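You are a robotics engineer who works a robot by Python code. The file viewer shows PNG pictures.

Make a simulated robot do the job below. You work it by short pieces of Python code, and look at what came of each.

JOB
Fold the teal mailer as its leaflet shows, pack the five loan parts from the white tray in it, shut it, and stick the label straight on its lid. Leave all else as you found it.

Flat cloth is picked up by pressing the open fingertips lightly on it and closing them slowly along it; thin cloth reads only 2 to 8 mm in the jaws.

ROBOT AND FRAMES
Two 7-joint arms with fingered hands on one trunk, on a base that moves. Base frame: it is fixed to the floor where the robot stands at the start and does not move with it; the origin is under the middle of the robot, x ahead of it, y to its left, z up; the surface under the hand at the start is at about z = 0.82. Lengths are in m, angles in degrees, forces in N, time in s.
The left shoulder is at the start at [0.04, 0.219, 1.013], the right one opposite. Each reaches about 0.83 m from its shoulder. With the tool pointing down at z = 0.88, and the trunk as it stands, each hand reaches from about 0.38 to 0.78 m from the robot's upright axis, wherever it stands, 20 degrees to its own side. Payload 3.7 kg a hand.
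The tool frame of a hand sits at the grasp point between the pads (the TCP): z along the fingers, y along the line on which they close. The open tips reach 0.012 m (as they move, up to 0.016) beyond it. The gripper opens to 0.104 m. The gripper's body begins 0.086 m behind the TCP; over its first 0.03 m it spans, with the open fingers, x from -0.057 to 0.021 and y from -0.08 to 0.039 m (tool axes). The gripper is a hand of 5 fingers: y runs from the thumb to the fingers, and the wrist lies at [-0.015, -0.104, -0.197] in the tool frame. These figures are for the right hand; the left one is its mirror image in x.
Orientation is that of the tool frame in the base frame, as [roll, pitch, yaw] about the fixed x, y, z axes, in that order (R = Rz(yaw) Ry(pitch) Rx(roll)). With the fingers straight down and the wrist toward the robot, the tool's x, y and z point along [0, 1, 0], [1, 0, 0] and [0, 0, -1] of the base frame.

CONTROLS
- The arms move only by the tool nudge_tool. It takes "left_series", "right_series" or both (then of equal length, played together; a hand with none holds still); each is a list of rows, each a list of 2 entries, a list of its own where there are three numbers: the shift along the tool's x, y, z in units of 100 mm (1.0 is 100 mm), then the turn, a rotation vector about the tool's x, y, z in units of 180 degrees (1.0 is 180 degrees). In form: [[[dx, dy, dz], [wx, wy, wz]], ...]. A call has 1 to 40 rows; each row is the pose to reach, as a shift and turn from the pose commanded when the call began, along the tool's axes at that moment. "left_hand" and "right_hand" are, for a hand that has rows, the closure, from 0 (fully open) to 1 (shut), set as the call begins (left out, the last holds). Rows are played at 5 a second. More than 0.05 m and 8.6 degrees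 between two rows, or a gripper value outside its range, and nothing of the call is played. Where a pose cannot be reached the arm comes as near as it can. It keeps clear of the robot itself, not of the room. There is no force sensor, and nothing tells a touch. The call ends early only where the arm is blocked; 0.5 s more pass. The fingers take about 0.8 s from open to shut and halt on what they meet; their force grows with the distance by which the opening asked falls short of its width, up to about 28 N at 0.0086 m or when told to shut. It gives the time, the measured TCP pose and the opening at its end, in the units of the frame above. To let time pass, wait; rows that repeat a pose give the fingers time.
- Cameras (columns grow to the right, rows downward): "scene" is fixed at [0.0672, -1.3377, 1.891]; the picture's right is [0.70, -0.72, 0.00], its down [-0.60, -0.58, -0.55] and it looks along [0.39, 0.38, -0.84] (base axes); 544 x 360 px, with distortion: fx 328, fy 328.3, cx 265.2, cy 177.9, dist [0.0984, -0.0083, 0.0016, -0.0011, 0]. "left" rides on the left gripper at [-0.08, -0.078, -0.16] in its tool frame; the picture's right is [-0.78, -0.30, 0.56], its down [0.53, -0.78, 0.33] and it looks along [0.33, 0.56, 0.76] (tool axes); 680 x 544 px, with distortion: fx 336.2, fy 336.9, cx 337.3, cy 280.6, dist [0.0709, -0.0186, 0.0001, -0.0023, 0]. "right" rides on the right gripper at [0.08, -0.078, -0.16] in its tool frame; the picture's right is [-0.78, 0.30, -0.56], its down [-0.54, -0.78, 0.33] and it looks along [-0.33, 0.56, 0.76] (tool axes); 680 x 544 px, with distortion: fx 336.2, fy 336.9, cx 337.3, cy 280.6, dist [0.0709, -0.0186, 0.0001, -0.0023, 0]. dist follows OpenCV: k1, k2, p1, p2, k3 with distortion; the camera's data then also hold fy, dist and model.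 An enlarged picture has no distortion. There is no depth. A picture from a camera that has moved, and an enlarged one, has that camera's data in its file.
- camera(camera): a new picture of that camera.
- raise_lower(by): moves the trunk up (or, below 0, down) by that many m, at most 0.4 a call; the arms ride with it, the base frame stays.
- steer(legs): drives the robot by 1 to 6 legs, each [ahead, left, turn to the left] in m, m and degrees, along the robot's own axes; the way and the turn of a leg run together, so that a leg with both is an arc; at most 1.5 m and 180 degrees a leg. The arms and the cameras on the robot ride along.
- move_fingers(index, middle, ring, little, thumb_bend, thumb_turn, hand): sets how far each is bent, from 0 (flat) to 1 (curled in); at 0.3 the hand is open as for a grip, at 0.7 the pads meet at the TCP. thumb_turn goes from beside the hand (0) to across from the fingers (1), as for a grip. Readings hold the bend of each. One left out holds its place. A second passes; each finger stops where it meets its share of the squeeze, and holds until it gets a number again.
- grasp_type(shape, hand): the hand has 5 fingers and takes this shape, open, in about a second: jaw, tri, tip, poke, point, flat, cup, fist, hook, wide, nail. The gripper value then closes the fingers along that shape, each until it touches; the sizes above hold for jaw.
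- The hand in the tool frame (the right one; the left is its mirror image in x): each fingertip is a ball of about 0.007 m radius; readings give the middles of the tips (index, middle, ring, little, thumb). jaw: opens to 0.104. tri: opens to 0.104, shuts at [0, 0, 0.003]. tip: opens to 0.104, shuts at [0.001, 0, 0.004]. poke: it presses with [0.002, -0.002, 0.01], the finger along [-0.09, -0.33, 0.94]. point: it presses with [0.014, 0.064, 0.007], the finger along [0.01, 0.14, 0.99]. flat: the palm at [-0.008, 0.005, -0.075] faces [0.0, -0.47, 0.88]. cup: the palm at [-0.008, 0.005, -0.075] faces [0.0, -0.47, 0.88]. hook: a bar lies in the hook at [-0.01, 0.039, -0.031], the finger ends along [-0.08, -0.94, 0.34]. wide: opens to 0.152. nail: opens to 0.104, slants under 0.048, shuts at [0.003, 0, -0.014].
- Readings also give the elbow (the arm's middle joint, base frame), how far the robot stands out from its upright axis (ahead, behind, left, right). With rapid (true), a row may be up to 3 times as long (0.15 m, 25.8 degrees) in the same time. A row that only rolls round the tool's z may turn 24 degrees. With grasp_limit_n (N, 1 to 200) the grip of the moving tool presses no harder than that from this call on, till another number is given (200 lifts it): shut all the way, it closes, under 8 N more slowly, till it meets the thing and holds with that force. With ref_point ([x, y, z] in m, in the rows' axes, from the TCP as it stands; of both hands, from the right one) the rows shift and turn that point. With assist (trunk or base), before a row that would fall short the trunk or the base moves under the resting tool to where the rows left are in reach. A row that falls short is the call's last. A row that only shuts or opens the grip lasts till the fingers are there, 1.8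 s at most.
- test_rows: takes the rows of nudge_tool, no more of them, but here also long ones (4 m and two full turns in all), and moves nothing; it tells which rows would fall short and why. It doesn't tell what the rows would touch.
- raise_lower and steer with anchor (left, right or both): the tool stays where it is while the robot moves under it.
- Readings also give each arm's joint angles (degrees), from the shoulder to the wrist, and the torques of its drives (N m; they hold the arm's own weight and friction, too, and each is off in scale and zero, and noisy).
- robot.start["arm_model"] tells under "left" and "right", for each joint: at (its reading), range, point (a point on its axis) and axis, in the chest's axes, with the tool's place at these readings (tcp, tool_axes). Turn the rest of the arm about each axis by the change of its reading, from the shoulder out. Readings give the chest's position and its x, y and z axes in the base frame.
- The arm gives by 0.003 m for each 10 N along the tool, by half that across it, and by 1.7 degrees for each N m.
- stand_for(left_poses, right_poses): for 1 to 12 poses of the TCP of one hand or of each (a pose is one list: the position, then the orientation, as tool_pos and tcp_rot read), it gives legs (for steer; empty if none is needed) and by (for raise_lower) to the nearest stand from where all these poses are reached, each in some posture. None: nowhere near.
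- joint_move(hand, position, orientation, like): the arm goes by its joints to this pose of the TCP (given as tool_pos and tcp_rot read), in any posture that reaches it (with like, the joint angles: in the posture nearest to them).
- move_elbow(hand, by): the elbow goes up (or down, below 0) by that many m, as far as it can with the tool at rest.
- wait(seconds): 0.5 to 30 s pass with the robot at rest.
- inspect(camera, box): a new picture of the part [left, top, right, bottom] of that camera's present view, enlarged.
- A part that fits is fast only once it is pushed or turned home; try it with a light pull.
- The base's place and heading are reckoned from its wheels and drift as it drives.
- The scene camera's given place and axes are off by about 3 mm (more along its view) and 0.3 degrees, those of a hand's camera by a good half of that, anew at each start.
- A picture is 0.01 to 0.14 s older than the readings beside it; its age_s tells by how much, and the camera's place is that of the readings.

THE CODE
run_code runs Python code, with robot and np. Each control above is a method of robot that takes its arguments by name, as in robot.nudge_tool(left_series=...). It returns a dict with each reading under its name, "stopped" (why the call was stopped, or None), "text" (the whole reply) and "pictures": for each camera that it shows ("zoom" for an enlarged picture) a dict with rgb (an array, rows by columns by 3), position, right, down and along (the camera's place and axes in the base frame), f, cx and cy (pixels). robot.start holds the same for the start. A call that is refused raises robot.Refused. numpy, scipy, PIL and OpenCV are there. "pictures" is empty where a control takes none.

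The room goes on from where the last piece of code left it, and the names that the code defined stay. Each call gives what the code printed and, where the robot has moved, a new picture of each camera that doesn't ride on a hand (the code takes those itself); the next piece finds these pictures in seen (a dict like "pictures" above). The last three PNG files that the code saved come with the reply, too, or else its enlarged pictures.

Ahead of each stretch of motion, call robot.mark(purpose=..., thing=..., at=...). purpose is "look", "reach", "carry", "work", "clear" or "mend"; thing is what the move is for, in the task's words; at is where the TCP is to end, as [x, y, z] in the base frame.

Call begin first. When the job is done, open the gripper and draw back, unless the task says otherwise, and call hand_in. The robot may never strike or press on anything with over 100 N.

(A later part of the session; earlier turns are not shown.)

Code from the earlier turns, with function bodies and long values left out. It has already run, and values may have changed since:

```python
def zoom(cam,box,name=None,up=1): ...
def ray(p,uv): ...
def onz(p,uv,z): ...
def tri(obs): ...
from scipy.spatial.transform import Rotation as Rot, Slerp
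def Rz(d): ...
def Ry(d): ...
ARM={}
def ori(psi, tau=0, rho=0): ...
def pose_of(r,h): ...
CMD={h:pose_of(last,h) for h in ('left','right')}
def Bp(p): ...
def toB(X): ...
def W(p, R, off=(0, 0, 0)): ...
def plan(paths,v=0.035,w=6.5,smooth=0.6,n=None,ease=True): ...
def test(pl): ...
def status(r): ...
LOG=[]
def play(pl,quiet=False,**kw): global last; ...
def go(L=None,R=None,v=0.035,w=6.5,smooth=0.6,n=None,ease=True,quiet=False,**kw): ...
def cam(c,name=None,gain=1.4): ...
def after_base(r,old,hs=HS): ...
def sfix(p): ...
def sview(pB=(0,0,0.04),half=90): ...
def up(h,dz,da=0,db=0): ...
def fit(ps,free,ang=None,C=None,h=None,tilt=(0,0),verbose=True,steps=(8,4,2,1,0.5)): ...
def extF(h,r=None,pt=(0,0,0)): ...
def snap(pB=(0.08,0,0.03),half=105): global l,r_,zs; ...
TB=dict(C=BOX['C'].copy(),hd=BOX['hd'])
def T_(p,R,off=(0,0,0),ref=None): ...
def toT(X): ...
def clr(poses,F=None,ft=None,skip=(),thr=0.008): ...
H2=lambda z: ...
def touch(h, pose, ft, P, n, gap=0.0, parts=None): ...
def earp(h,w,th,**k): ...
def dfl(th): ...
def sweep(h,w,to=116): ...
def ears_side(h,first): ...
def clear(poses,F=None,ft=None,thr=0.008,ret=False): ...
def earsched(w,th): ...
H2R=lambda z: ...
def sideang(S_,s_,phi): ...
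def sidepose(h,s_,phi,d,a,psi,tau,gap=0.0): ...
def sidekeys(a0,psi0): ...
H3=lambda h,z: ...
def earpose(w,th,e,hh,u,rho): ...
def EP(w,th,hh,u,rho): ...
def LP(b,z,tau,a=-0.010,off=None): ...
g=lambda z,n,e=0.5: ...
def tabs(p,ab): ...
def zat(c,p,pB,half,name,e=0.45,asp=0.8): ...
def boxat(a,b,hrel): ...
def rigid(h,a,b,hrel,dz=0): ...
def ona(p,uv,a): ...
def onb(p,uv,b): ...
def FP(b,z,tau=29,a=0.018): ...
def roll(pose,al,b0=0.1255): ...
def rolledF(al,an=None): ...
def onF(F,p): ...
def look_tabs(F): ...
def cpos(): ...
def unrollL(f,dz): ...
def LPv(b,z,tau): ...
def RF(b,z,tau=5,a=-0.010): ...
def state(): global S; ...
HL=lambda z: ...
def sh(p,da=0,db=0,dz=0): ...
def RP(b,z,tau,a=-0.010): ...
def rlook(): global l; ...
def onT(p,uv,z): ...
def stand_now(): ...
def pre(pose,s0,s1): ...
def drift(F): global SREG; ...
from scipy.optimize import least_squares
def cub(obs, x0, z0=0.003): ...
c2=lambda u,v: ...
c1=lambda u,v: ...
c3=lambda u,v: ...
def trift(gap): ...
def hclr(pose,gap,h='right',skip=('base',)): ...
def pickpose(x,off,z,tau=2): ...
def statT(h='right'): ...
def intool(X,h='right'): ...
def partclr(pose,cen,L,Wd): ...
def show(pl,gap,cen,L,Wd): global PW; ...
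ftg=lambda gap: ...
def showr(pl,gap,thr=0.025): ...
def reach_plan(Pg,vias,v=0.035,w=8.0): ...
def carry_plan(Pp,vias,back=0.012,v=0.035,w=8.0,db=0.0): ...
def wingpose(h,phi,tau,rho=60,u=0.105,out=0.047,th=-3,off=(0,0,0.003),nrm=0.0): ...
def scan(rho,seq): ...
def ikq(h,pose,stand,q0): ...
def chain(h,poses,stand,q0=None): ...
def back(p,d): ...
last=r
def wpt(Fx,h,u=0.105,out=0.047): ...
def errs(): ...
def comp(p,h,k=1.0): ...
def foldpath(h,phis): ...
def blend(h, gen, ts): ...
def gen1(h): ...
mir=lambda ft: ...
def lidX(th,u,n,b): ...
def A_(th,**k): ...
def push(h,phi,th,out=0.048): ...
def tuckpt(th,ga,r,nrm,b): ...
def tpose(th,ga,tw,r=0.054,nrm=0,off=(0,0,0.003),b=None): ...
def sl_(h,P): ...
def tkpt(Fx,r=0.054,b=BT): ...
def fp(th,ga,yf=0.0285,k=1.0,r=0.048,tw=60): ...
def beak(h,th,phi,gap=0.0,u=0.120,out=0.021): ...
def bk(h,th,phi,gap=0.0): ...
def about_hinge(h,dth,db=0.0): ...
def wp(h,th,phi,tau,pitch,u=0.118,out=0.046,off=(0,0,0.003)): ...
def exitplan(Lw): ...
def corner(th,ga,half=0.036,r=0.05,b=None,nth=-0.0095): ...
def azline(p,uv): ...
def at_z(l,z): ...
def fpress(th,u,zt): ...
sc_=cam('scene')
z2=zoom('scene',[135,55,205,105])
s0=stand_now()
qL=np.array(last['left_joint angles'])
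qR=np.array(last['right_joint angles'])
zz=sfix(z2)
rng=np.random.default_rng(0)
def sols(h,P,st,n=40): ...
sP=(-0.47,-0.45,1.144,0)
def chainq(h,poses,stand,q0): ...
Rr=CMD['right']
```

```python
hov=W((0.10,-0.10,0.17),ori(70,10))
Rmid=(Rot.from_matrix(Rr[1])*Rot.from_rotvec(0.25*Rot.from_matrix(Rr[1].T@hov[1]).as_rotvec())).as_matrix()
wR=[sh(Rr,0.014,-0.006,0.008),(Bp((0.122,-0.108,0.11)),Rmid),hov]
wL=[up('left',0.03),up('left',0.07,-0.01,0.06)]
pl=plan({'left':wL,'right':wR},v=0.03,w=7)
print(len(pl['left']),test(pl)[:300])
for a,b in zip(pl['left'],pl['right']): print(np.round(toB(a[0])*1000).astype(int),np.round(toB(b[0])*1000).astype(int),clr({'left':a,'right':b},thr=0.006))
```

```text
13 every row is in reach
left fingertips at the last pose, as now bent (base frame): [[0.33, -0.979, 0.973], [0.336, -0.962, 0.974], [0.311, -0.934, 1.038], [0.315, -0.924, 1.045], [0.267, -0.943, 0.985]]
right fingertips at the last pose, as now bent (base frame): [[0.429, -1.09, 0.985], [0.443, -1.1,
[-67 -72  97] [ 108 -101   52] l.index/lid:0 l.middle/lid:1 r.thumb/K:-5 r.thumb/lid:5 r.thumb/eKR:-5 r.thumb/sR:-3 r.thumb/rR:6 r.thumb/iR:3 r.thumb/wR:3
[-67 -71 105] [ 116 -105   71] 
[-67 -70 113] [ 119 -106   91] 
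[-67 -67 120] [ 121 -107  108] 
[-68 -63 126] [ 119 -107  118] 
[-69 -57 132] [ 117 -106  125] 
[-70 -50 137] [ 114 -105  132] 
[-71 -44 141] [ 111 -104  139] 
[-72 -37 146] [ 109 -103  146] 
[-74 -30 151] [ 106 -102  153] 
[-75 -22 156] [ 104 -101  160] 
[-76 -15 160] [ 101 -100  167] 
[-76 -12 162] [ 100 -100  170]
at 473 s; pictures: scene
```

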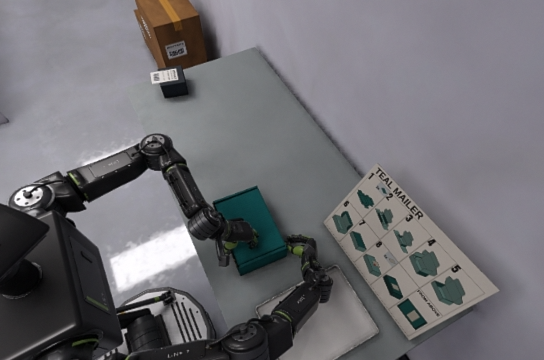

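```python
wR=[sh(Rr,0.017,-0.004,0.002),(Bp((0.124,-0.108,0.11)),Rmid),hov]
robot.mark(purpose='clear',thing='mailer lid',at=list(map(float,wL[-1][0])))
r=go(L=wL,R=wR,v=0.03,w=7)
S=snap((0,0,0.05),70)
g(S[0],'/tmp/l.png',0.7);g(S[1],'/tmp/r.png',0.7);g(S[2],'/tmp/s.png',0.7)
```

```text
t=475.7 
  l B [-73.7 -11.3 161.5] err [ 2.8  1.  -0.9] 0.4deg gap 0.0578 q [ 89  25 -80 112  64 -94  79] elb z 1.1453
  r B [102.3 -98.9 166.3] err [ 2.3  1.1 -3.7] 0.9deg gap 0.0023 q [ 111   25 -128   67  -20   39  122] elb z 1.2435
at 476 s; pictures: scene, l.png, r.png, s.png
```

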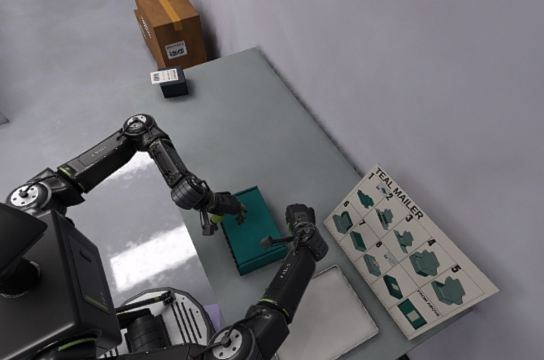

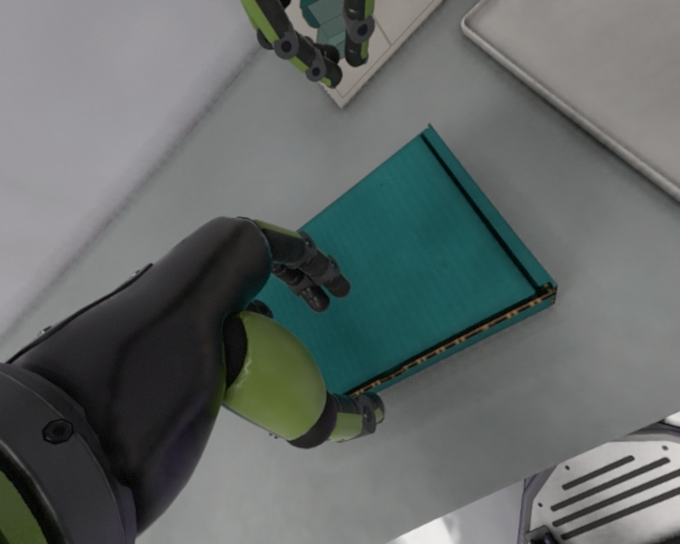

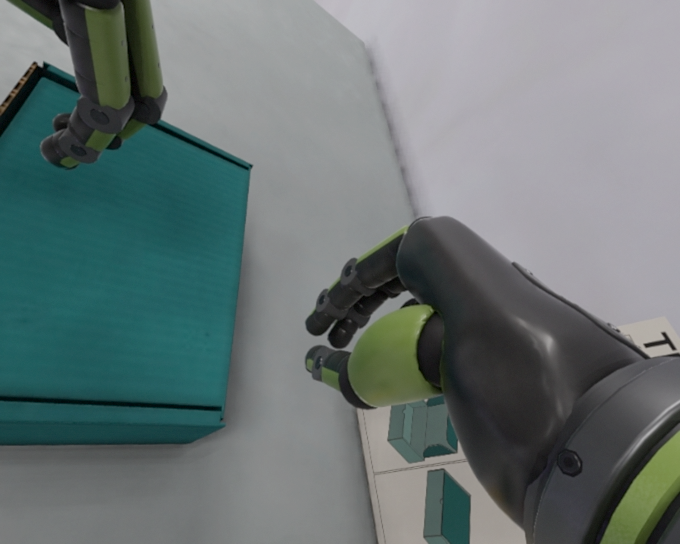

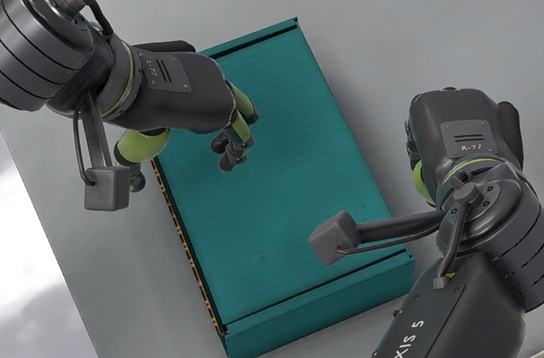

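```python
za=zoom('left',[490,245,590,325]); zb=zoom('right',[0,40,100,120]); zc=sview((-0.075,-0.11,0.07),20)
g(za,'/tmp/l.png',0.6);g(zb,'/tmp/r.png',0.6);g(zc,'/tmp/s.png',0.6)
F=fit(S,['x','y','h','lid']) 
```

```text
fit loss 3509/149843 C in B [-6. -3.  0.] hd -21.41 tilt [0 0] {'lid': 92.8}
at 476 s; pictures: l.png, r.png, s.png
```

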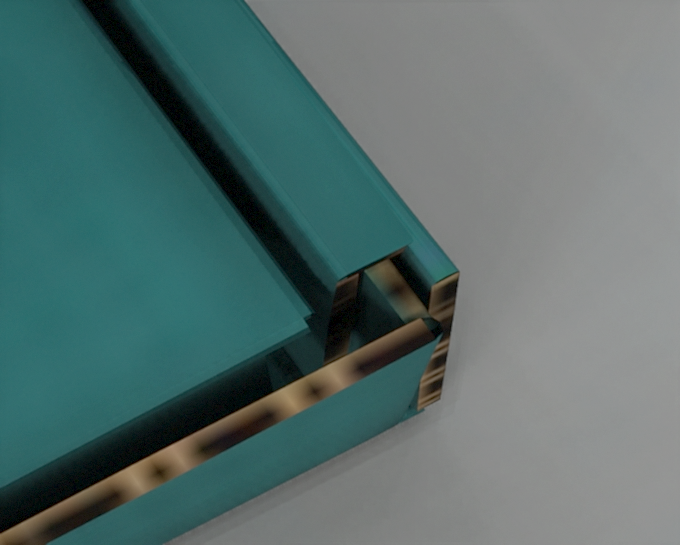

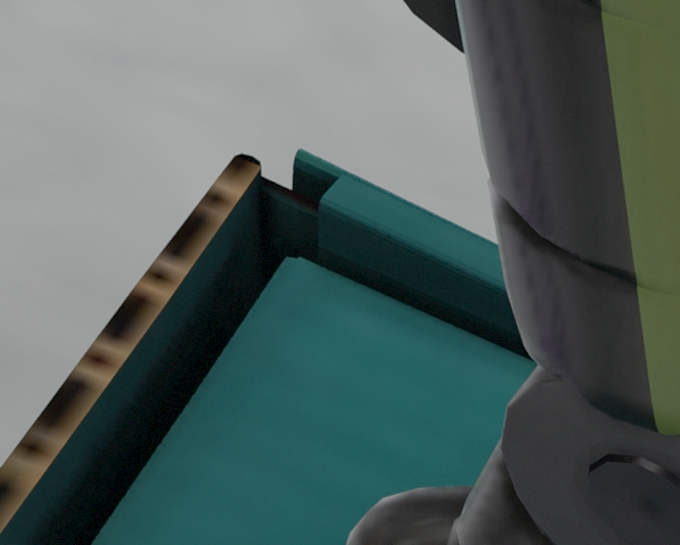

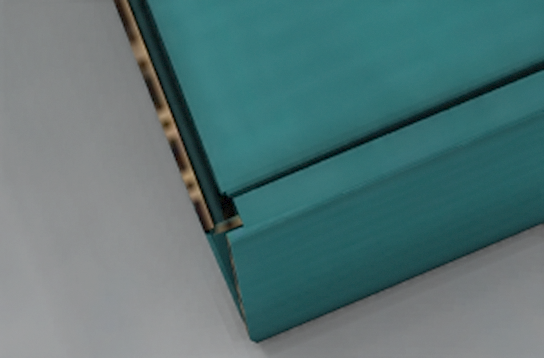

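```python
print(tri([(za,(307,318)),(zc,(222,192))])[1],np.round(toB(tri([(za,(307,318)),(zc,(222,192))])[0])*1000,1), np.round(toB(tri([(za,(457,271)),(zc,(228,235))])[0])*1000,1))
for psi,tau in [(45,10),(70,10),(90,15)]:
  for a in (0.045,-0.045):
    print(psi,tau,a)
    for m,q,el in sols('right',W((a,-0.019,0.085),ori(psi,tau)),sP,24)[::3]: print('   %2d'%m,np.round(q).astype(int),np.round(el,2))
```

```text
[0.0022771474693508505, 0.002277147469350769] [ -85.1 -112.3   84.5] [ -88.3 -123.8   89.5]
45 10 0.045
   36 [ 60  13 -49  73  48 -62   3] [-0.15 -0.72  0.18]
   40 [ 66  17 -61  73  55 -56   8] [-0.15 -0.74  0.21]
   40 [ 67  18 -63  73  56 -54   9] [-0.14 -0.75  0.21]
   42 [ 72  20 -72  73  61 -50  13] [-0.14 -0.76  0.24]
45 10 -0.045
   44 [ 55  22 -55  98  43 -67  21] [-0.18 -0.77  0.16]
   45 [ 58  23 -59  98  44 -65  23] [-0.17 -0.78  0.17]
   45 [ 64  26 -68  98  47 -60  29] [-0.16 -0.79  0.21]
   38 [  92   28 -104   98 -125   39 -130] [-0.14 -0.8   0.33]
70 10 0.045
   34 [ 66  11 -49  56  76 -64 -37] [-0.14 -0.71  0.21]
   34 [ 67  12 -52  56  79 -62 -37] [-0.14 -0.72  0.21]
   36 [ 69  14 -58  56  84 -59 -36] [-0.13 -0.72  0.22]
   28 [ 78  17 -78  56 -78  50 143] [-0.13 -0.74  0.26]
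   31 [ 85  17 -93  56 -63  43 140] [-0.12 -0.74  0.3 ]
70 10 -0.045
   14 [  49   13  -36   87 -121   76  157] [-0.18 -0.73  0.13]
   45 [ 59  23 -55  87  71 -62 -16] [-0.17 -0.77  0.18]
   47 [ 62  24 -59  87  74 -59 -15] [-0.16 -0.78  0.19]
   47 [ 63  25 -61  87  75 -58 -14] [-0.16 -0.78  0.2 ]
   11 [ 111   18 -135   87  -18   13  126] [-0.14 -0.75  0.42]
90 15 0.045
   18 [ 69  -5  -7  29  56 -85 -76] [-0.13 -0.64  0.23]
   25 [ 72   3 -42  29  90 -76 -73] [-0.12 -0.67  0.24]
   26 [ 73   3 -45  29  93 -75 -73] [-0.12 -0.67  0.24]
   26 [ 77   6 -64  29 -68  70 106] [-0.12 -0.68  0.26]
   26 [ 80   7 -81  29 -51  67 103] [-0.12 -0.69  0.28]
90 15 -0.045
   41 [ 60  19 -50  73  91 -69 -48] [-0.16 -0.76  0.18]
   42 [ 60  20 -52  73  92 -68 -48] [-0.16 -0.76  0.18]
   43 [ 61  20 -54  73  93 -67 -48] [-0.16 -0.76  0.19]
   40 [ 64  22 -59  73 -82  63 131] [-0.16 -0.77  0.2 ]
   49 [ 82  26 -92  73 -53  46 123] [-0.14 -0.79  0.29]
at 476 s; pictures: none, as the robot has not moved
```

```python
s0=stand_now(); qL=np.array(last['left_joint angles']); qR=np.array(last['right_joint angles'])
for sK in [(-0.47,0.20,1.144,0),(-0.47,0.27,1.144,0),(-0.44,0.25,1.144,0)]:
    PRE=T_((0.005,0.435,0.125),ori(-14,48)); PK=T_((0.083,0.419,0.078),ori(-14,70))
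    p0=pre(PRE,s0,sK); p1=pre(PK,s0,sK)
    pl=plan({'left':[sh((p0[0]*0.6+CMD['left'][0]*0.4,Rot.from_matrix([CMD['left'][1],p0[1]]).mean().as_matrix()),0,0,0.015),p0,p1]},v=0.04,w=7.5)
    print(sK,len(pl['left']),test(pl)[:200])
    chainq('left',pl['left'][::3]+[pl['left'][-1]],s0,qL)
```

```text
(-0.47, 0.2, 1.144, 0) 12 every row is in reach
left fingertips at the last pose, as now bent (base frame): [[0.47, -0.82, 0.93], [0.479, -0.805, 0.93], [0.427, -0.755, 0.91], [0.427, -0.742, 0.911], [0.452, -0.799, 0.862]]
   [-76   5 161] m28 [101  29 -95 116  66 -82  84] [-0.08 -0.1   0.38]
   [-71 100 155] m9 [ 76  53 -78 135  33 -78  75] [-0.16  0.01  0.28]
   [-67 169 135] m6 [ 37  71 -58 137  -6 -50  79] [-0.28  0.06  0.24]
   [-24 194 100] m26 [ -3  44 -18 117 -54 -18  92] [-0.36 -0.02  0.1 ]
   [ 14 190  78] m36 [ -2  13   0 101 -41  14  57] [-0.36 -0.16  0.02]
(-0.47, 0.27, 1.144, 0) 12 every row is in reach
left fingertips at the last pose, as now bent (base frame): [[0.449, -0.887, 0.931], [0.458, -0.872, 0.93], [0.407, -0.822, 0.91], [0.406, -0.809, 0.912], [0.432, -0.866, 0.862]]
   [-75   0 161] m28 [101  28 -95 115  66 -82  85] [-0.08 -0.1   0.38]
   [-67  63 155] m11 [ 80  45 -83 133  32 -82  80] [-0.13 -0.02  0.29]
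   [-62 109 135] m6 [ 39  56 -60 138  -6 -63  72] [-0.24  0.02  0.19]
   [-18 124 100] m24 [  7  41 -35 119 -52 -30  87] [-0.32 -0.03  0.09]
   [ 20 120  78] m41 [ 18  40 -49 102 -88 -38 124] [-0.28 -0.04  0.09]
(-0.44, 0.25, 1.144, 0) 12 every row is in reach
left fingertips at the last pose, as now bent (base frame): [[0.426, -0.859, 0.93], [0.436, -0.844, 0.93], [0.384, -0.794, 0.91], [0.384, -0.781, 0.911], [0.409, -0.838, 0.862]]
   [-78   1 161] m27 [101  28 -95 116  66 -82  85] [-0.08 -0.1   0.38]
   [-84  72 155] m7 [ 80  48 -83 137  32 -83  81] [-0.14 -0.01  0.29]
   [-89 124 135] m1 [ 36  63 -59 143  -9 -62  76] [-0.26  0.04  0.2 ]
   [-49 141 100] m19 [  1  48 -33 124 -58 -32  94] [-0.34 -0.01  0.11]
   [-12 137  78] m36 [ 14  46 -49 108 -89 -41 126] [-0.3  -0.02  0.11]
at 476 s; pictures: scene
```

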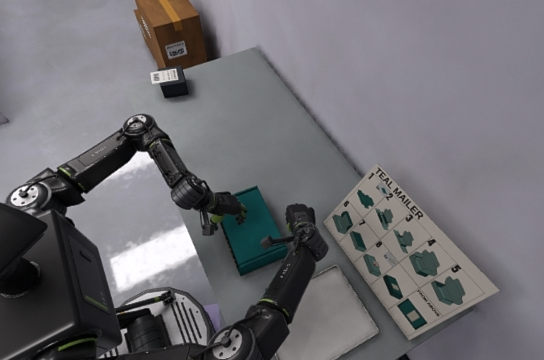

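```python
F=fit(S,['x','y','h','lid'])
print('carton floor corners TB',np.round(toT(onz(sfix(sc_),[(159,68),(207,60),(140,30)],0.0)),2))
sK=(-0.48,0.28,1.144,0)
PRE=T_((0.02,0.432,0.14),ori(-14,45)); p0=pre(PRE,s0,sK)
pl=plan({'left':[p0]},v=0.04,w=7.5); print(len(pl['left']),test(pl)[:200])
chainq('left',pl['left'][::2]+[pl['left'][-1],pre(PK,s0,sK)],s0,qL)
for a in pl['left']: print(np.round(toB(a[0])*1000).astype(int),clr({'left':a,'right':CMD['right']},thr=0.02))
```

```text
fit loss 3509/149843 C in B [-6. -3.  0.] hd -21.41 tilt [0 0] {'lid': 92.8}
carton floor corners TB [[ 0.3   1.66 -0.82]
 [ 0.7   1.56 -0.82]
 [ 0.33  2.24 -0.82]]
9 every row is in reach
left fingertips at the last pose, as now bent (base frame): [[0.41, -0.875, 0.983], [0.419, -0.86, 0.983], [0.366, -0.809, 0.994], [0.366, -0.796, 0.998], [0.37, -0.84, 0.932]]
   [-74  -3 161] m29 [101  27 -95 115  66 -81  85] [-0.08 -0.1   0.38]
   [-63  29 155] m18 [ 91  36 -91 125  46 -83  84] [-0.1  -0.06  0.33]
   [-52  62 150] m11 [ 71  45 -77 132  22 -81  76] [-0.14 -0.02  0.25]
   [-41  95 144] m9 [ 45  51 -60 134   2 -67  68] [-0.21  0.    0.19]
   [-33 118 140] m12 [ 28  53 -48 132 -13 -52  68] [-0.26  0.01  0.16]
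   [-33 118 140] m12 [ 23  50 -42 132 -11 -51  62] [-0.27  0.    0.14]
   [ 31 111  78] m27 [  1   5  -7 100 -38   9  44] [-0.34 -0.21  0.01]
[-74  -3 161] 
[-68  13 158] 
[-63  29 155] 
[-57  46 152] 
[-52  62 150] 
[-47  78 147] 
[-41  95 144] 
[-36 111 141] 
[-33 118 140]
at 476 s; pictures: scene
```

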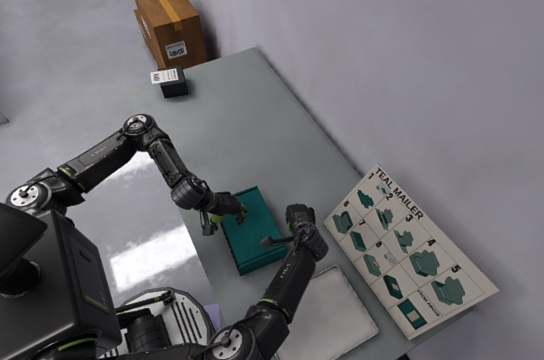

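```python
robot.mark(purpose='reach',thing='label',at=list(map(float,PRE[0])))
r=go(L=[p0],v=0.04,w=7.5,left_hand=0.64)
if not r['stopped']:
    old=list(r['robot x, y, heading']); s0=stand_now()
    d=Rz(-s0[3])@[sK[0]-s0[0],sK[1]-s0[1],0]
    r=robot.steer(legs=[[float(d[0]),float(d[1]),0.0]]); last=r; LOG.append(r); after_base(r,old); status(r); print(stand_now())
l=cam('left');r_=cam('right'); g(l,'/tmp/l.png',0.7);g(r_,'/tmp/r.png',0.7)
```

```text
t=478.7 
  l B [-29.4 117.  138.7] err [ 3.9 -1.2 -1.3] 0.5deg gap 0.0371 q [ 64  61 -90 132 -21 -58  95] elb z 1.0785
  r B [102.2 -98.6 166.8] err [ 2.2  1.4 -3.2] 0.8deg gap 0.0023 q [ 111   25 -128   67  -20   39  122] elb z 1.2435
t=483.1 
  l B [-161.3  831.1  139.2] err [ 6.1 -0.2 -0.8] 0.4deg gap 0.0371 q [ 64  61 -90 132 -21 -58  95] elb z 1.0756
  r B [-31.9 614.5 165.1] err [ 3.2  2.1 -4.9] 0.9deg gap 0.0023 q [ 111   25 -128   67  -20   39  122] elb z 1.244
(np.float64(-0.47727598057495735), np.float64(0.27194825572689174), 1.15, np.float64(-0.4522777147909096))
at 483 s; pictures: scene, l.png, r.png
```

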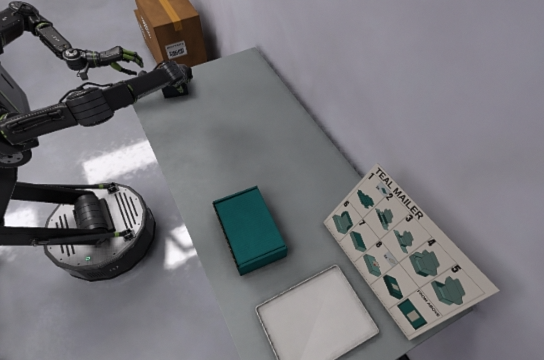

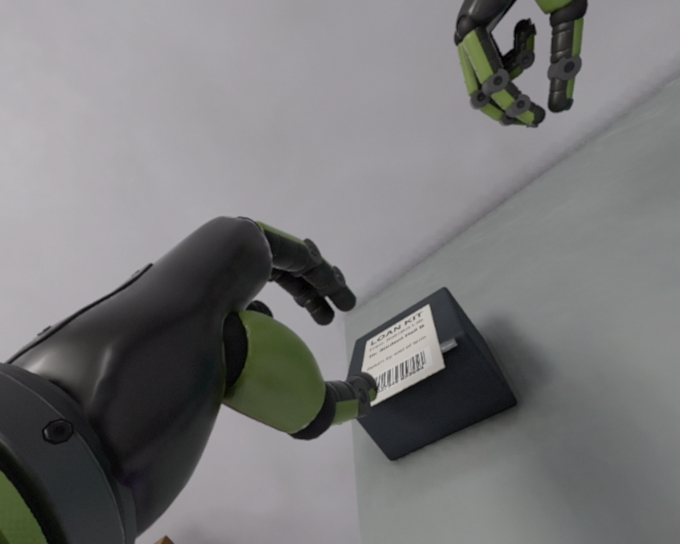

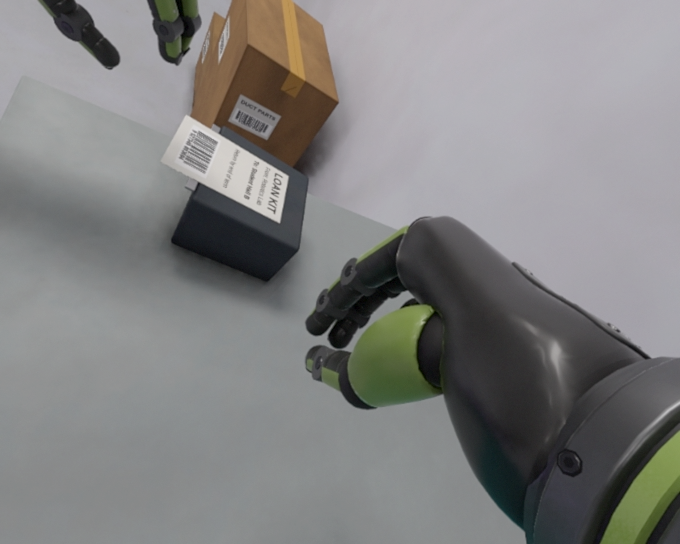

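```python
zl=zoom('left',[340,275,500,403]); zr=zoom('right',[145,100,315,236]); zs=sview((0,0,0.05),65)
g(zl,'/tmp/l.png',0.7);g(zr,'/tmp/r.png',0.7);g(zs,'/tmp/s.png',0.7)
Fs=fit([zs],['x','y','h','lid'])
```

```text
fit loss 285/64877 C in B [-4.7  3.4  0. ] hd -22.78 tilt [0 0] {'lid': 93.6}
at 483 s; pictures: l.png, r.png, s.png
```

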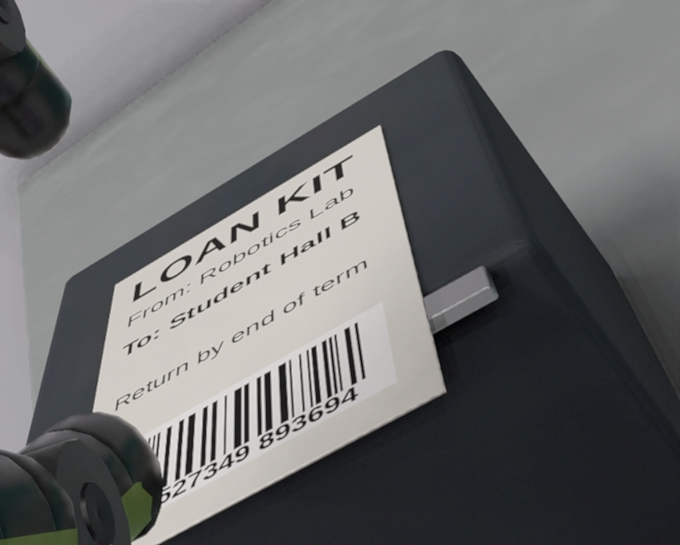

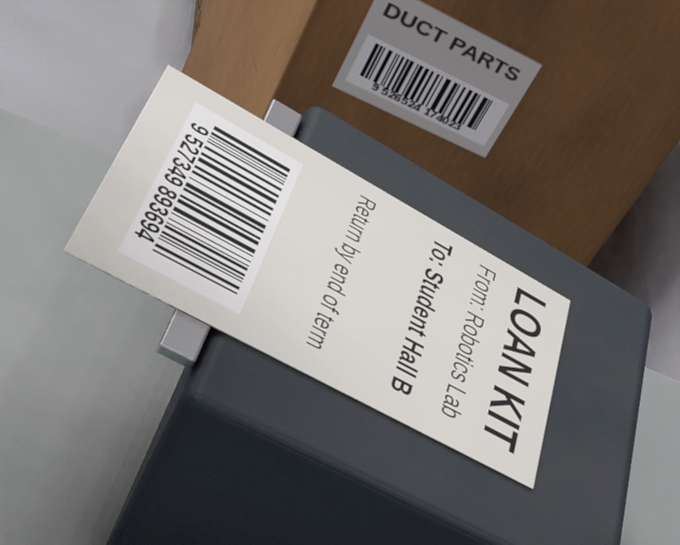

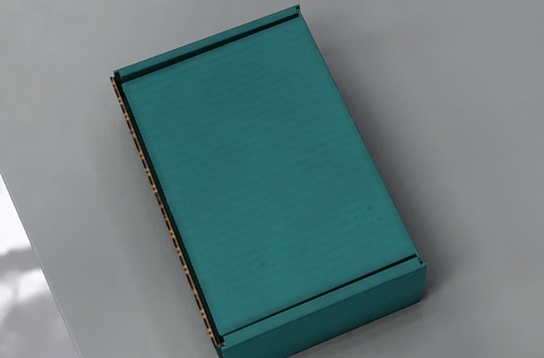

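```python
pts={'farR':((381,125),(533,488)),'farL':((115,284),(570,300)),'nearR':((446,392),(65,250)),'barR_front_top':((492,286),(160,347)),'barcode_topR':((357,322),(238,294))}
X={}
for k,(a,b) in pts.items():
    x,e=tri([(zl,a),(zr,b)]); X[k]=x; print(k,np.round(toT(x)*1000,1),np.round(np.array(e)*1000,1))
zlab=np.mean([X[k][2] for k in('farR','farL','nearR')])
cr=toT(onz(zr,np.array([(168,66),(570,300),(533,488),(65,250)],float),zlab)); print(np.round(cr*1000,1))
cl=toT(onz(zl,np.array([(115,284),(381,125),(446,392)],float),zlab)); print(np.round(cl*1000,1))
for c in (cr[1]-cr[0],cr[2]-cr[3],cr[0]-cr[3],cr[1]-cr[2],cl[1]-cl[2],cl[0]-cl[1]): print(round(np.linalg.norm(c)*1000,1),round(np.degrees(np.arctan2(c[1],c[0])),1))
print('bar',np.round(toT(onz(zr,np.array([(272,99),(302,116),(160,347),(194,362)],float),zlab-0.002))*1000,1))
```

```text
farR [168.1 355.1  75.8] [0.6 0.6]
farL [185.5 428.5  75.9] [0.8 0.8]
nearR [ 58.8 381.4  75. ] [0.5 0.5]
barR_front_top [ 79.4 364.   74. ] [0.8 0.8]
barcode_topR [ 94.8 386.1  75.4] [0.7 0.7]
[[ 75.5 452.5  75.5]
 [185.1 427.7  75.5]
 [167.8 354.5  75.5]
 [ 58.4 380.1  75.5]]
[[188.4 429.2  75.5]
 [170.3 355.3  75.5]
 [ 58.6 381.7  75.5]]
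112.4 -12.7
112.3 -13.2
74.4 76.7
75.2 76.6
114.8 -13.3
76.1 76.2
bar [[101.4 459.9  73.5]
 [109.2 458.5  73.5]
 [ 79.1 363.5  73.5]
 [ 86.2 362.3  73.5]]
at 483 s; pictures: none, as the robot has not moved
```

```python
LA=-13.1; LN=np.array([0.0672,0.4182,0.0752]); ax=np.array([np.cos(np.radians(LA)),np.sin(np.radians(LA)),0])
def LP(s,dz,tau,side=0): return T_(LN+ax*s+[0,0,dz]+side*np.array([-ax[1],ax[0],0]),ori(LA,tau))
E=errs(); print(E)
wl=[comp(LP(-0.022,0.008,68),'left'),comp(LP(0.008,0.003,70),'left')]
pl=plan({'left':wl},v=0.022,w=5,smooth=0.5); print(len(pl['left']),test(pl)[:200])
for a in pl['left']:
    T=toT(a[0]+E['left']+np.array(last['left_fingertips'])@a[1].T)-LN
    print('idx s,z',np.round([T[0]@ax*1000,T[0][2]*1000]),'thumb',np.round([T[4]@ax*1000,T[4][2]*1000]),clr({'left':a,'right':CMD['right']},thr=0.012))
chainq('left',pl['left'][::2],stand_now(),last['left_joint angles'])
```

```text
{'left': array([ 0.0056, -0.0024, -0.0008]), 'right': array([ 0.0038,  0.0007, -0.0049])}
7 every row is in reach
left fingertips at the last pose, as now bent (base frame): [[0.581, -0.171, 0.921], [0.591, -0.155, 0.922], [0.541, -0.108, 0.911], [0.541, -0.095, 0.912], [0.57, -0.154, 0.873]
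idx s,z [-15.  73.] thumb [-50.  36.] 
idx s,z [-13.  62.] thumb [-45.  22.] 
idx s,z [-12.  52.] thumb [-40.   9.] 
idx s,z [-10.  41.] thumb [-35.  -4.] 
idx s,z [-6. 31.] thumb [-27. -15.] 
idx s,z [11. 26.] thumb [ -8. -21.] l.thumb/disp:11
idx s,z [20. 25.] thumb [  2. -23.] l.thumb/disp:1
   [-166  832  133] m13 [ 32  56 -56 131 -22 -51  79] [-0.32  0.74  0.17]
   [-159  834  109] m21 [  9  44 -37 123 -46 -36  81] [-0.38  0.7   0.1 ]
   [-149  836   86] m31 [  0  31 -27 112 -85 -22 108] [-0.42  0.65  0.05]
   [-122  832   79] m39 [ 15  39 -46 104 -87 -38 121] [-0.36  0.68  0.08]
at 483 s; pictures: scene
```

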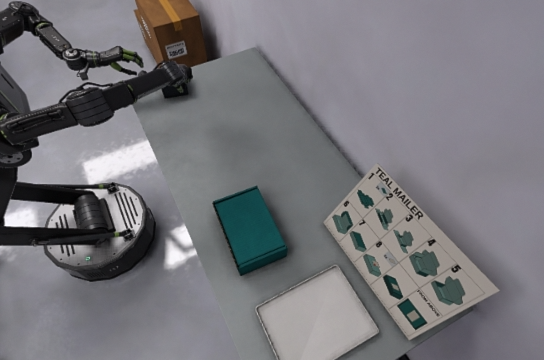

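```python
robot.mark(purpose='reach',thing='label',at=list(map(float,LP(0.008,0.003,70)[0])))
r=play(pl)
def inlab(h='left'):
    p,R=pose_of(last,h); T=toT(np.r_[[p],p+np.array(last[h+'_fingertips'])@R.T])-LN
    return np.round(np.c_[T@ax,T@[-ax[1],ax[0],0],T[:,2]]*1000,1)[[0,1,2,5]]
print(inlab())
l=cam('left');zl=zoom('left',[260,230,500,422]); zr=zoom('right',[110,60,320,228])
g(l,'/tmp/a.png',0.7);g(zl,'/tmp/l.png',0.7);g(zr,'/tmp/r.png',0.7)
```

```text
t=485.0 
  l B [-117.4  832.1   78.3] err [ 4.9 -0.3 -0.7] 0.4deg gap 0.0371 q [ 47  48 -91 104 -72 -65 127] elb z 0.9953
  r B [-32.2 616.1 167.3] err [ 3.   3.7 -2.7] 1.0deg gap 0.0023 q [ 111   25 -128   67  -20   39  122] elb z 1.2441
[[  6.8  -0.3   3.1]
 [ 19.2  -9.4  24.9]
 [ 19.9   9.   25.2]
 [  0.5  -0.3 -22.9]]
at 485 s; pictures: scene, a.png, l.png, r.png
```

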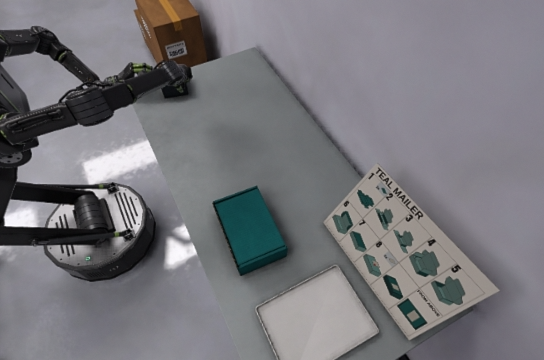

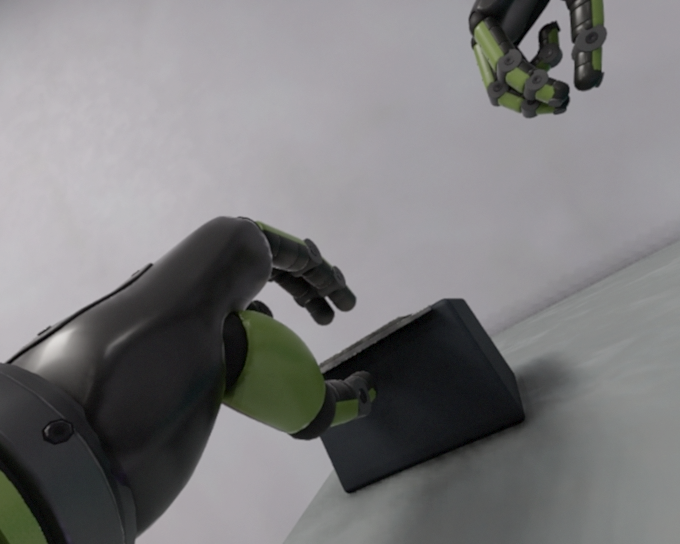

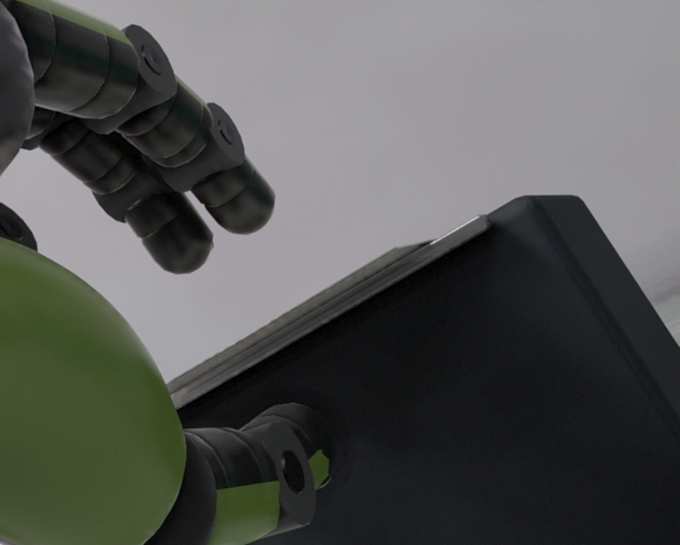

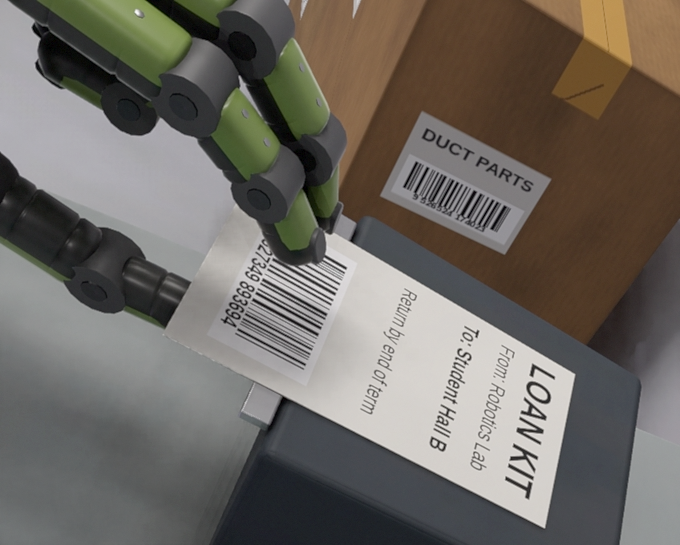

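```python
E=errs()
robot.mark(purpose='reach',thing='label',at=list(map(float,LP(0.0098,0.003,70)[0])))
P=comp(LP(0.0098,0.003,70),'left')
r=play({'left':[P]*7},left_hand=1.0,grasp_limit_n=12)
print(inlab(), r['left_bend'], extF('left'))
zl=zoom('left',[260,230,500,422]); zr=zoom('right',[110,60,320,228])
g(zl,'/tmp/l.png',0.7);g(zr,'/tmp/r.png',0.7)
```

```text
t=486.8 
  l B [-114.1  832.9   78.3] err [ 5.3  0.6 -0.6] 0.4deg gap 0.0 q [ 47  48 -91 104 -72 -64 127] elb z 0.9951
  r B [-31.9 616.1 167.3] err [ 3.2  3.7 -2.7] 1.0deg gap 0.0023 q [ 111   25 -128   67  -20   39  122] elb z 1.2441
[[10.   1.   3.1]
 [15.9 -7.6  5.7]
 [14.6 10.3  5.2]
 [ 9.3  0.5 -7.4]] [0.69, 0.71, 0.95, 0.96, 0.69, 1.0] [ 4.3 -0.7 -4.5]
at 487 s; pictures: scene, l.png, r.png
```

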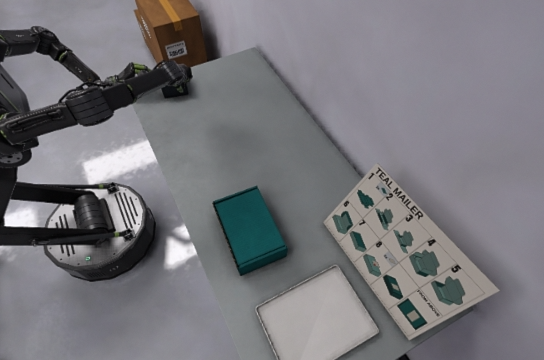

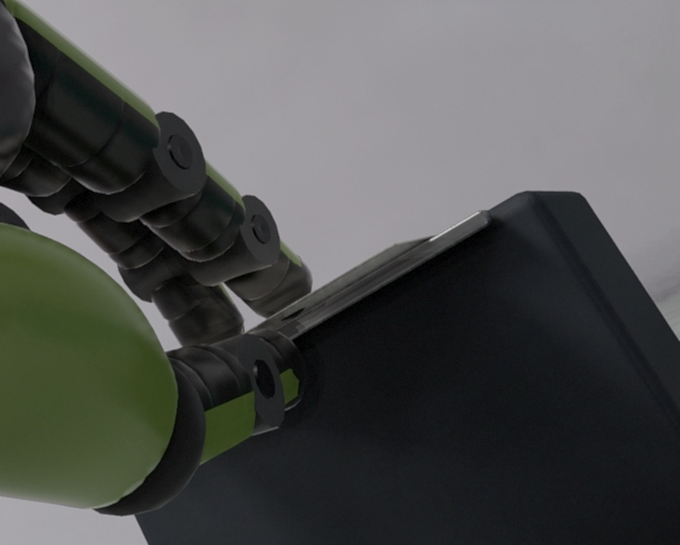

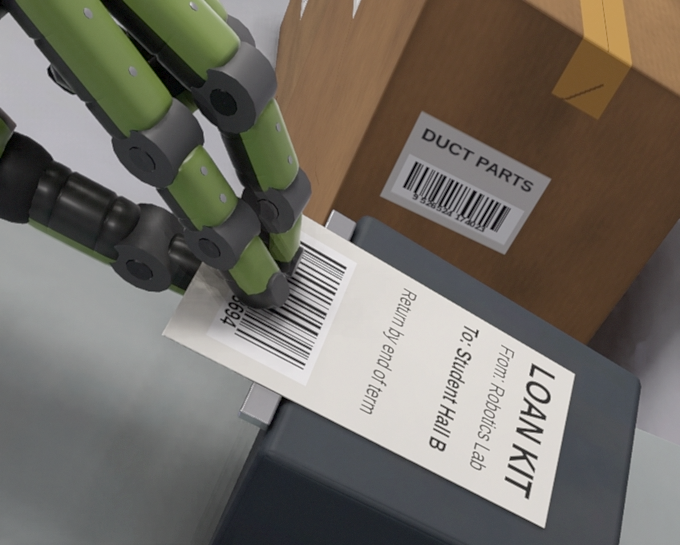

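```python
P=comp(LP(0.0105,0.021,70),'left')
robot.mark(purpose='work',thing='label',at=list(map(float,P[0])))
r=go(L=[P],v=0.005)
print(inlab(), r['left_bend'], extF('left'))
zl=zoom('left',[260,230,500,422]); zr=zoom('right',[110,60,320,228])
g(zl,'/tmp/l.png',0.7);g(zr,'/tmp/r.png',0.7)
```

```text
t=488.3 
  l B [-112.4  830.9   95.1] err [ 6.3 -1.3 -1.8] 0.4deg gap 0.0 q [ 48  49 -90 107 -70 -63 125] elb z 0.9993
  r B [-31.9 615.9 166.8] err [ 3.3  3.5 -3.2] 1.0deg gap 0.0023 q [ 111   25 -128   67  -20   39  122] elb z 1.2452
[[12.  -0.8 19.9]
 [15.6 -9.  20.6]
 [16.6  8.5 20.4]
 [12.  -1.  11.3]] [0.71, 0.71, 1.0, 1.0, 0.69, 1.0] [ 2.7  0.  -3. ]
at 488 s; pictures: scene, l.png, r.png
```

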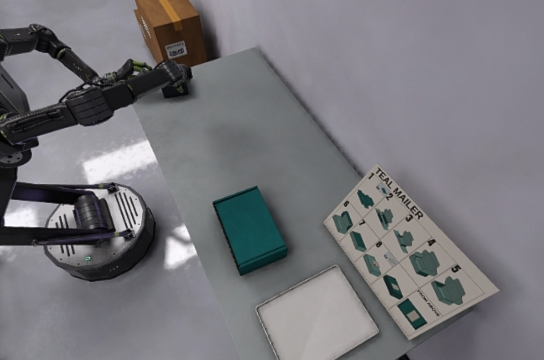

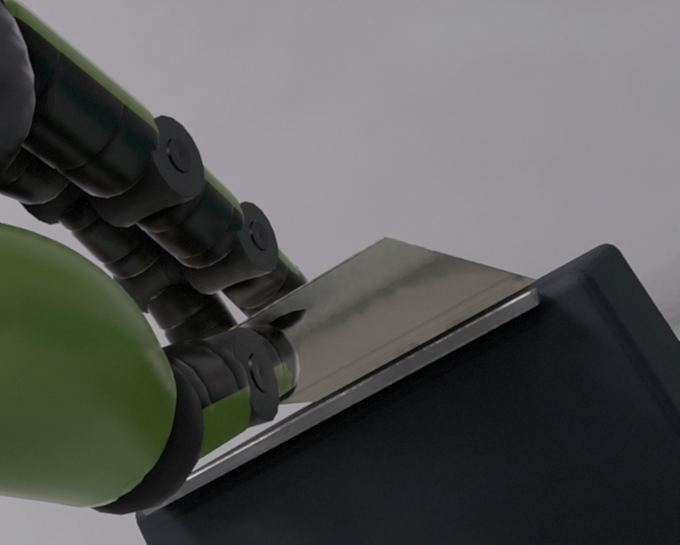

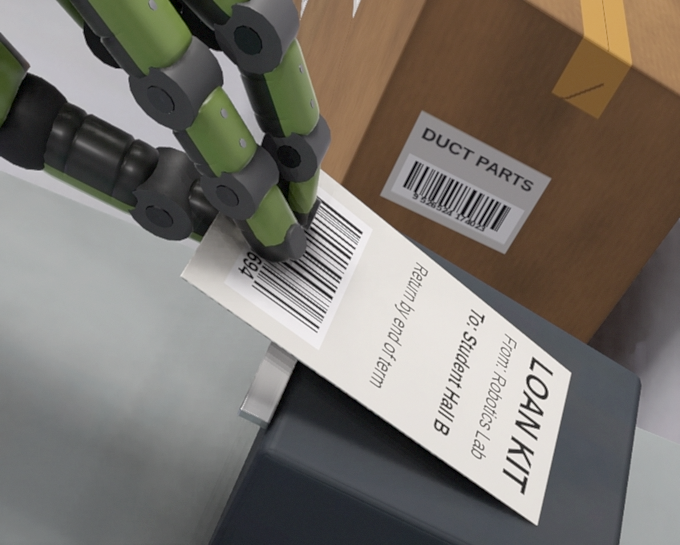

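```python
ftL=np.array(last['left_fingertips']); print(ftL)
for tau in (55,60,65,70,75):
    for z in (0.105,0.115):
        P=W((-0.040,-0.019,z),ori(0,tau)); print(tau,z,clr({'left':P},ft={'left':ftL},thr=0.012))
qL=np.array(last['left_joint angles']); qR=np.array(last['right_joint angles'])
for st in [(-0.46,-0.45,1.15,0),(-0.46,-0.5,1.15,0),(-0.44,-0.52,1.15,0),(-0.48,-0.52,1.15,0)]:
    print(st,'L',chain('left',[W((-0.04,-0.019,0.16),ori(0,62)),W((-0.04,-0.019,0.105),ori(0,62)),W((-0.08,-0.019,0.105),ori(0,62))],st,qL))
    print('    R',chain('right',[W((0.05,-0.08,0.15),ori(80,5)),W((0.055,-0.019,0.09),ori(90,0)),W((0.055,0.01,0.09),ori(90,0)),W((0.0,-0.019,0.09),ori(90,0)),W((-0.04,-0.019,0.09),ori(90,0))],st,qR))
```

```text
[[-0.0082  0.0019  0.0032]
 [ 0.0093  0.0021  0.0041]
 [ 0.0253 -0.0061 -0.0646]
 [ 0.0374 -0.0062 -0.0701]
 [-0.0001 -0.0081  0.003 ]]
55 0.105 l.thumb/F:9 l.thumb/lid:3 l.thumb/tuck:4
55 0.115 
60 0.105 l.thumb/F:7 l.thumb/lid:1 l.thumb/tuck:1
60 0.115 l.thumb/lid:11 l.thumb/tuck:11
65 0.105 l.thumb/F:5 l.thumb/lid:-2 l.thumb/tuck:-1
65 0.115 l.thumb/lid:8 l.thumb/tuck:9
70 0.105 l.thenar/F:8 l.thumb/F:2 l.thumb/lid:-4 l.thumb/tuck:-2
70 0.115 l.thumb/F:11 l.thumb/lid:6 l.thumb/tuck:7
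75 0.105 l.thenar/F:3 l.thumb/F:-1 l.thenar/lid:12 l.thumb/lid:-6 l.thenar/tuck:12 l.thumb/tuck:-4
75 0.115 l.thenar/F:11 l.thumb/F:9 l.thumb/lid:4 l.thumb/tuck:6
(-0.46, -0.45, 1.15, 0) L 30 37 30 q [ 14  16 -54 114 -66 -54  74] elb [-0.34 -0.16  0.03]
    R 43 15 0! 0! 0! q [ 99 -23 -79   2 -73 109  42] elb [-0.14 -0.52  0.38]
(-0.46, -0.5, 1.15, 0) L 25 32 25 q [  9  22 -46 119 -64 -48  74] elb [-0.36 -0.18  0.03]
    R 37 13! 13! 29 32 q [ 89  13 -97  66 -65  53 140] elb [-0.11 -0.77  0.32]
(-0.44, -0.52, 1.15, 0) L 20 27 20 q [  4  25 -44 123 -65 -47  75] elb [-0.37 -0.18  0.04]
    R 35 15 9! 30 28 q [  92   11 -102   71  -63   48  144] elb [-0.09 -0.78  0.34]
(-0.48, -0.52, 1.15, 0) L 27 34 27 q [ 10  23 -43 117 -61 -44  75] elb [-0.38 -0.19  0.04]
    R 29 0! 0! 0! 0! q [104 -23 -72   2 -70  98  56] elb [-0.17 -0.6   0.41]
at 488 s; pictures: none, as the robot has not moved
```

```python
sP=(-0.45,-0.49,1.15,0); s0=stand_now()
print('R',chain('right',[W((0.06,-0.08,0.15),ori(70,10)),W((0.055,-0.019,0.09),ori(70,10)),W((0.0,-0.019,0.09),ori(70,10))],sP,qR))
CAR=W((-0.045,-0.019,0.15),ori(0,68)); c0=pre(CAR,s0,sP)
wl=[comp(LP(0.014,0.062,70),'left'),c0]
pl=plan({'left':wl},v=0.022,w=5,smooth=0.5); print(len(pl['left']),test(pl)[:100],[np.round(toT(a[0])*1000).astype(int).tolist() for a in pl['left']])
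print(clr({'left':pl['left'][-1],'right':CMD['right']},thr=0.04))
```

```text
R 31 30 16 q [ 106   12 -131   76  -24   17  133] elb [-0.11 -0.76  0.41]
8 every row is in reach
left fingertips at the last pose, as now bent (base frame): [[0.523, -0.251, 0 [[73, 416, 108], [75, 415, 127], [72, 405, 138], [66, 386, 142], [59, 367, 144], [53, 348, 146], [46, 329, 149], [43, 320, 150]]
at 488 s; pictures: scene
```

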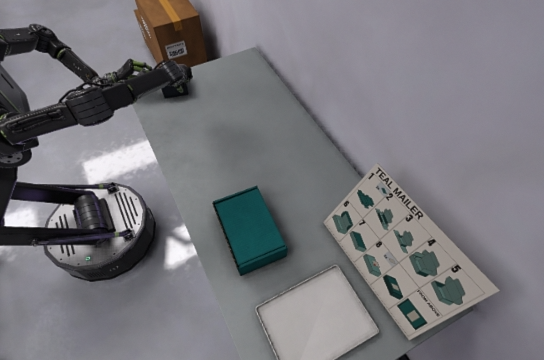

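```python
robot.mark(purpose='carry',thing='label',at=list(map(float,wl[0][0])))
r=go(L=[wl[0]],v=0.012)
print(inlab(), r['left_bend'], extF('left'))
zl=zoom('left',[260,230,500,422]); zr=zoom('right',[130,20,340,188])
g(zl,'/tmp/l.png',0.7);g(zr,'/tmp/r.png',0.7)
```

```text
t=489.8 
  l B [-109.2  831.4  135.9] err [ 6.  -0.3 -2. ] 0.3deg gap 0.0 q [ 52  51 -88 112 -64 -62 120] elb z 1.0212
  r B [-31.9 616.  166.8] err [ 3.3  3.6 -3.2] 1.0deg gap 0.0023 q [ 111   25 -128   67  -20   39  122] elb z 1.2452
[[15.1  0.2 60.7]
 [18.7 -8.  61.4]
 [19.7  9.5 61.2]
 [14.5  1.3 51.7]] [0.71, 0.71, 1.0, 1.0, 0.7, 1.0] [ 4.8 -1.3 -2.7]
at 490 s; pictures: scene, l.png, r.png
```

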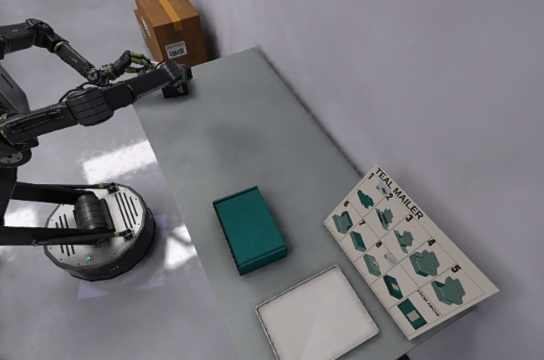

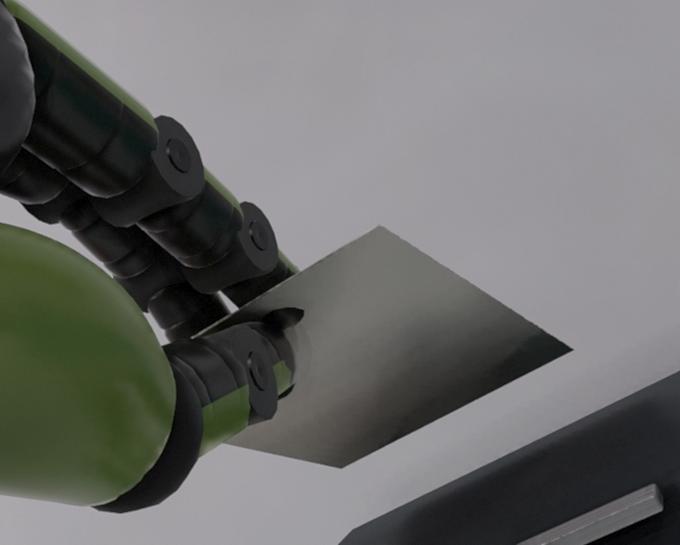

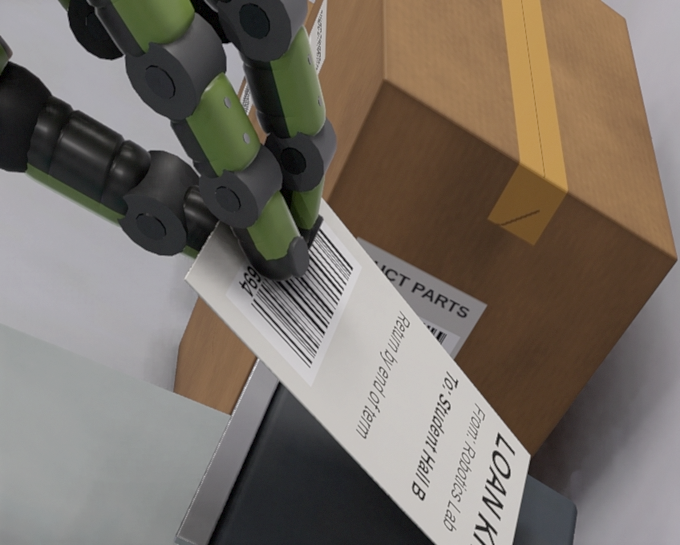

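```python
zr2=zoom('right',[150,60,370,236]); g(zr2,'/tmp/r.png',0.7)
LC={'nL':(-0.0565,0.0377,0),'nR':(-0.0565,-0.0377,0),'fL':(0.0565,0.0377,0),'fR':(0.0565,-0.0377,0)}
def labfit(obs,c0,R0_):
    def res(x):
        R=R0_@Rot.from_rotvec(x[3:]).as_matrix(); c=c0+x[:3]
        return np.concatenate([np.cross(ray(p,uv)[0],c+R@np.array(LC[k])-p['position'])*1000 for p,k,uv in obs])
    s=least_squares(res,np.zeros(6)); R=R0_@Rot.from_rotvec(s.x[3:]).as_matrix()
    print('res',np.round(np.linalg.norm(s.fun.reshape(-1,3),axis=1),1)); return c0+s.x[:3],R
pL,RL=pose_of(last,'left')
R00=Rz(TB['hd']+LA)@Ry(22); c00=pL+R00@[0.045,0,0]
c,R=labfit([(zl,'nR',(379,226)),(zl,'fR',(573,349)),(zl,'fL',(342,468)),(zr,'nR',(185,279)),(zr,'fL',(530,457))],c00,R00)
print('euler TB (roll,pitch,yaw)',np.round(Rot.from_matrix(Rz(-TB['hd'])@R).as_euler('xyz',degrees=True),1),'TCP in label',np.round((pL-c)@R*1000,1))
LT=(RL.T@(c-pL),RL.T@R)
print({k:np.round(toT(c+R@np.array(v))*1000,1).tolist() for k,v in LC.items()})
```

```text
res [0.6 0.4 0.6 0.7 0.6]
euler TB (roll,pitch,yaw) [ -0.7  21.5 -14.2] TCP in label [-46.    0.7   2.3]
{'nL': [80.5, 453.5, 137.3], 'nR': [62.4, 380.3, 138.1], 'fL': [182.5, 427.7, 95.8], 'fR': [164.3, 354.6, 96.6]}
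at 490 s; pictures: r.png
```

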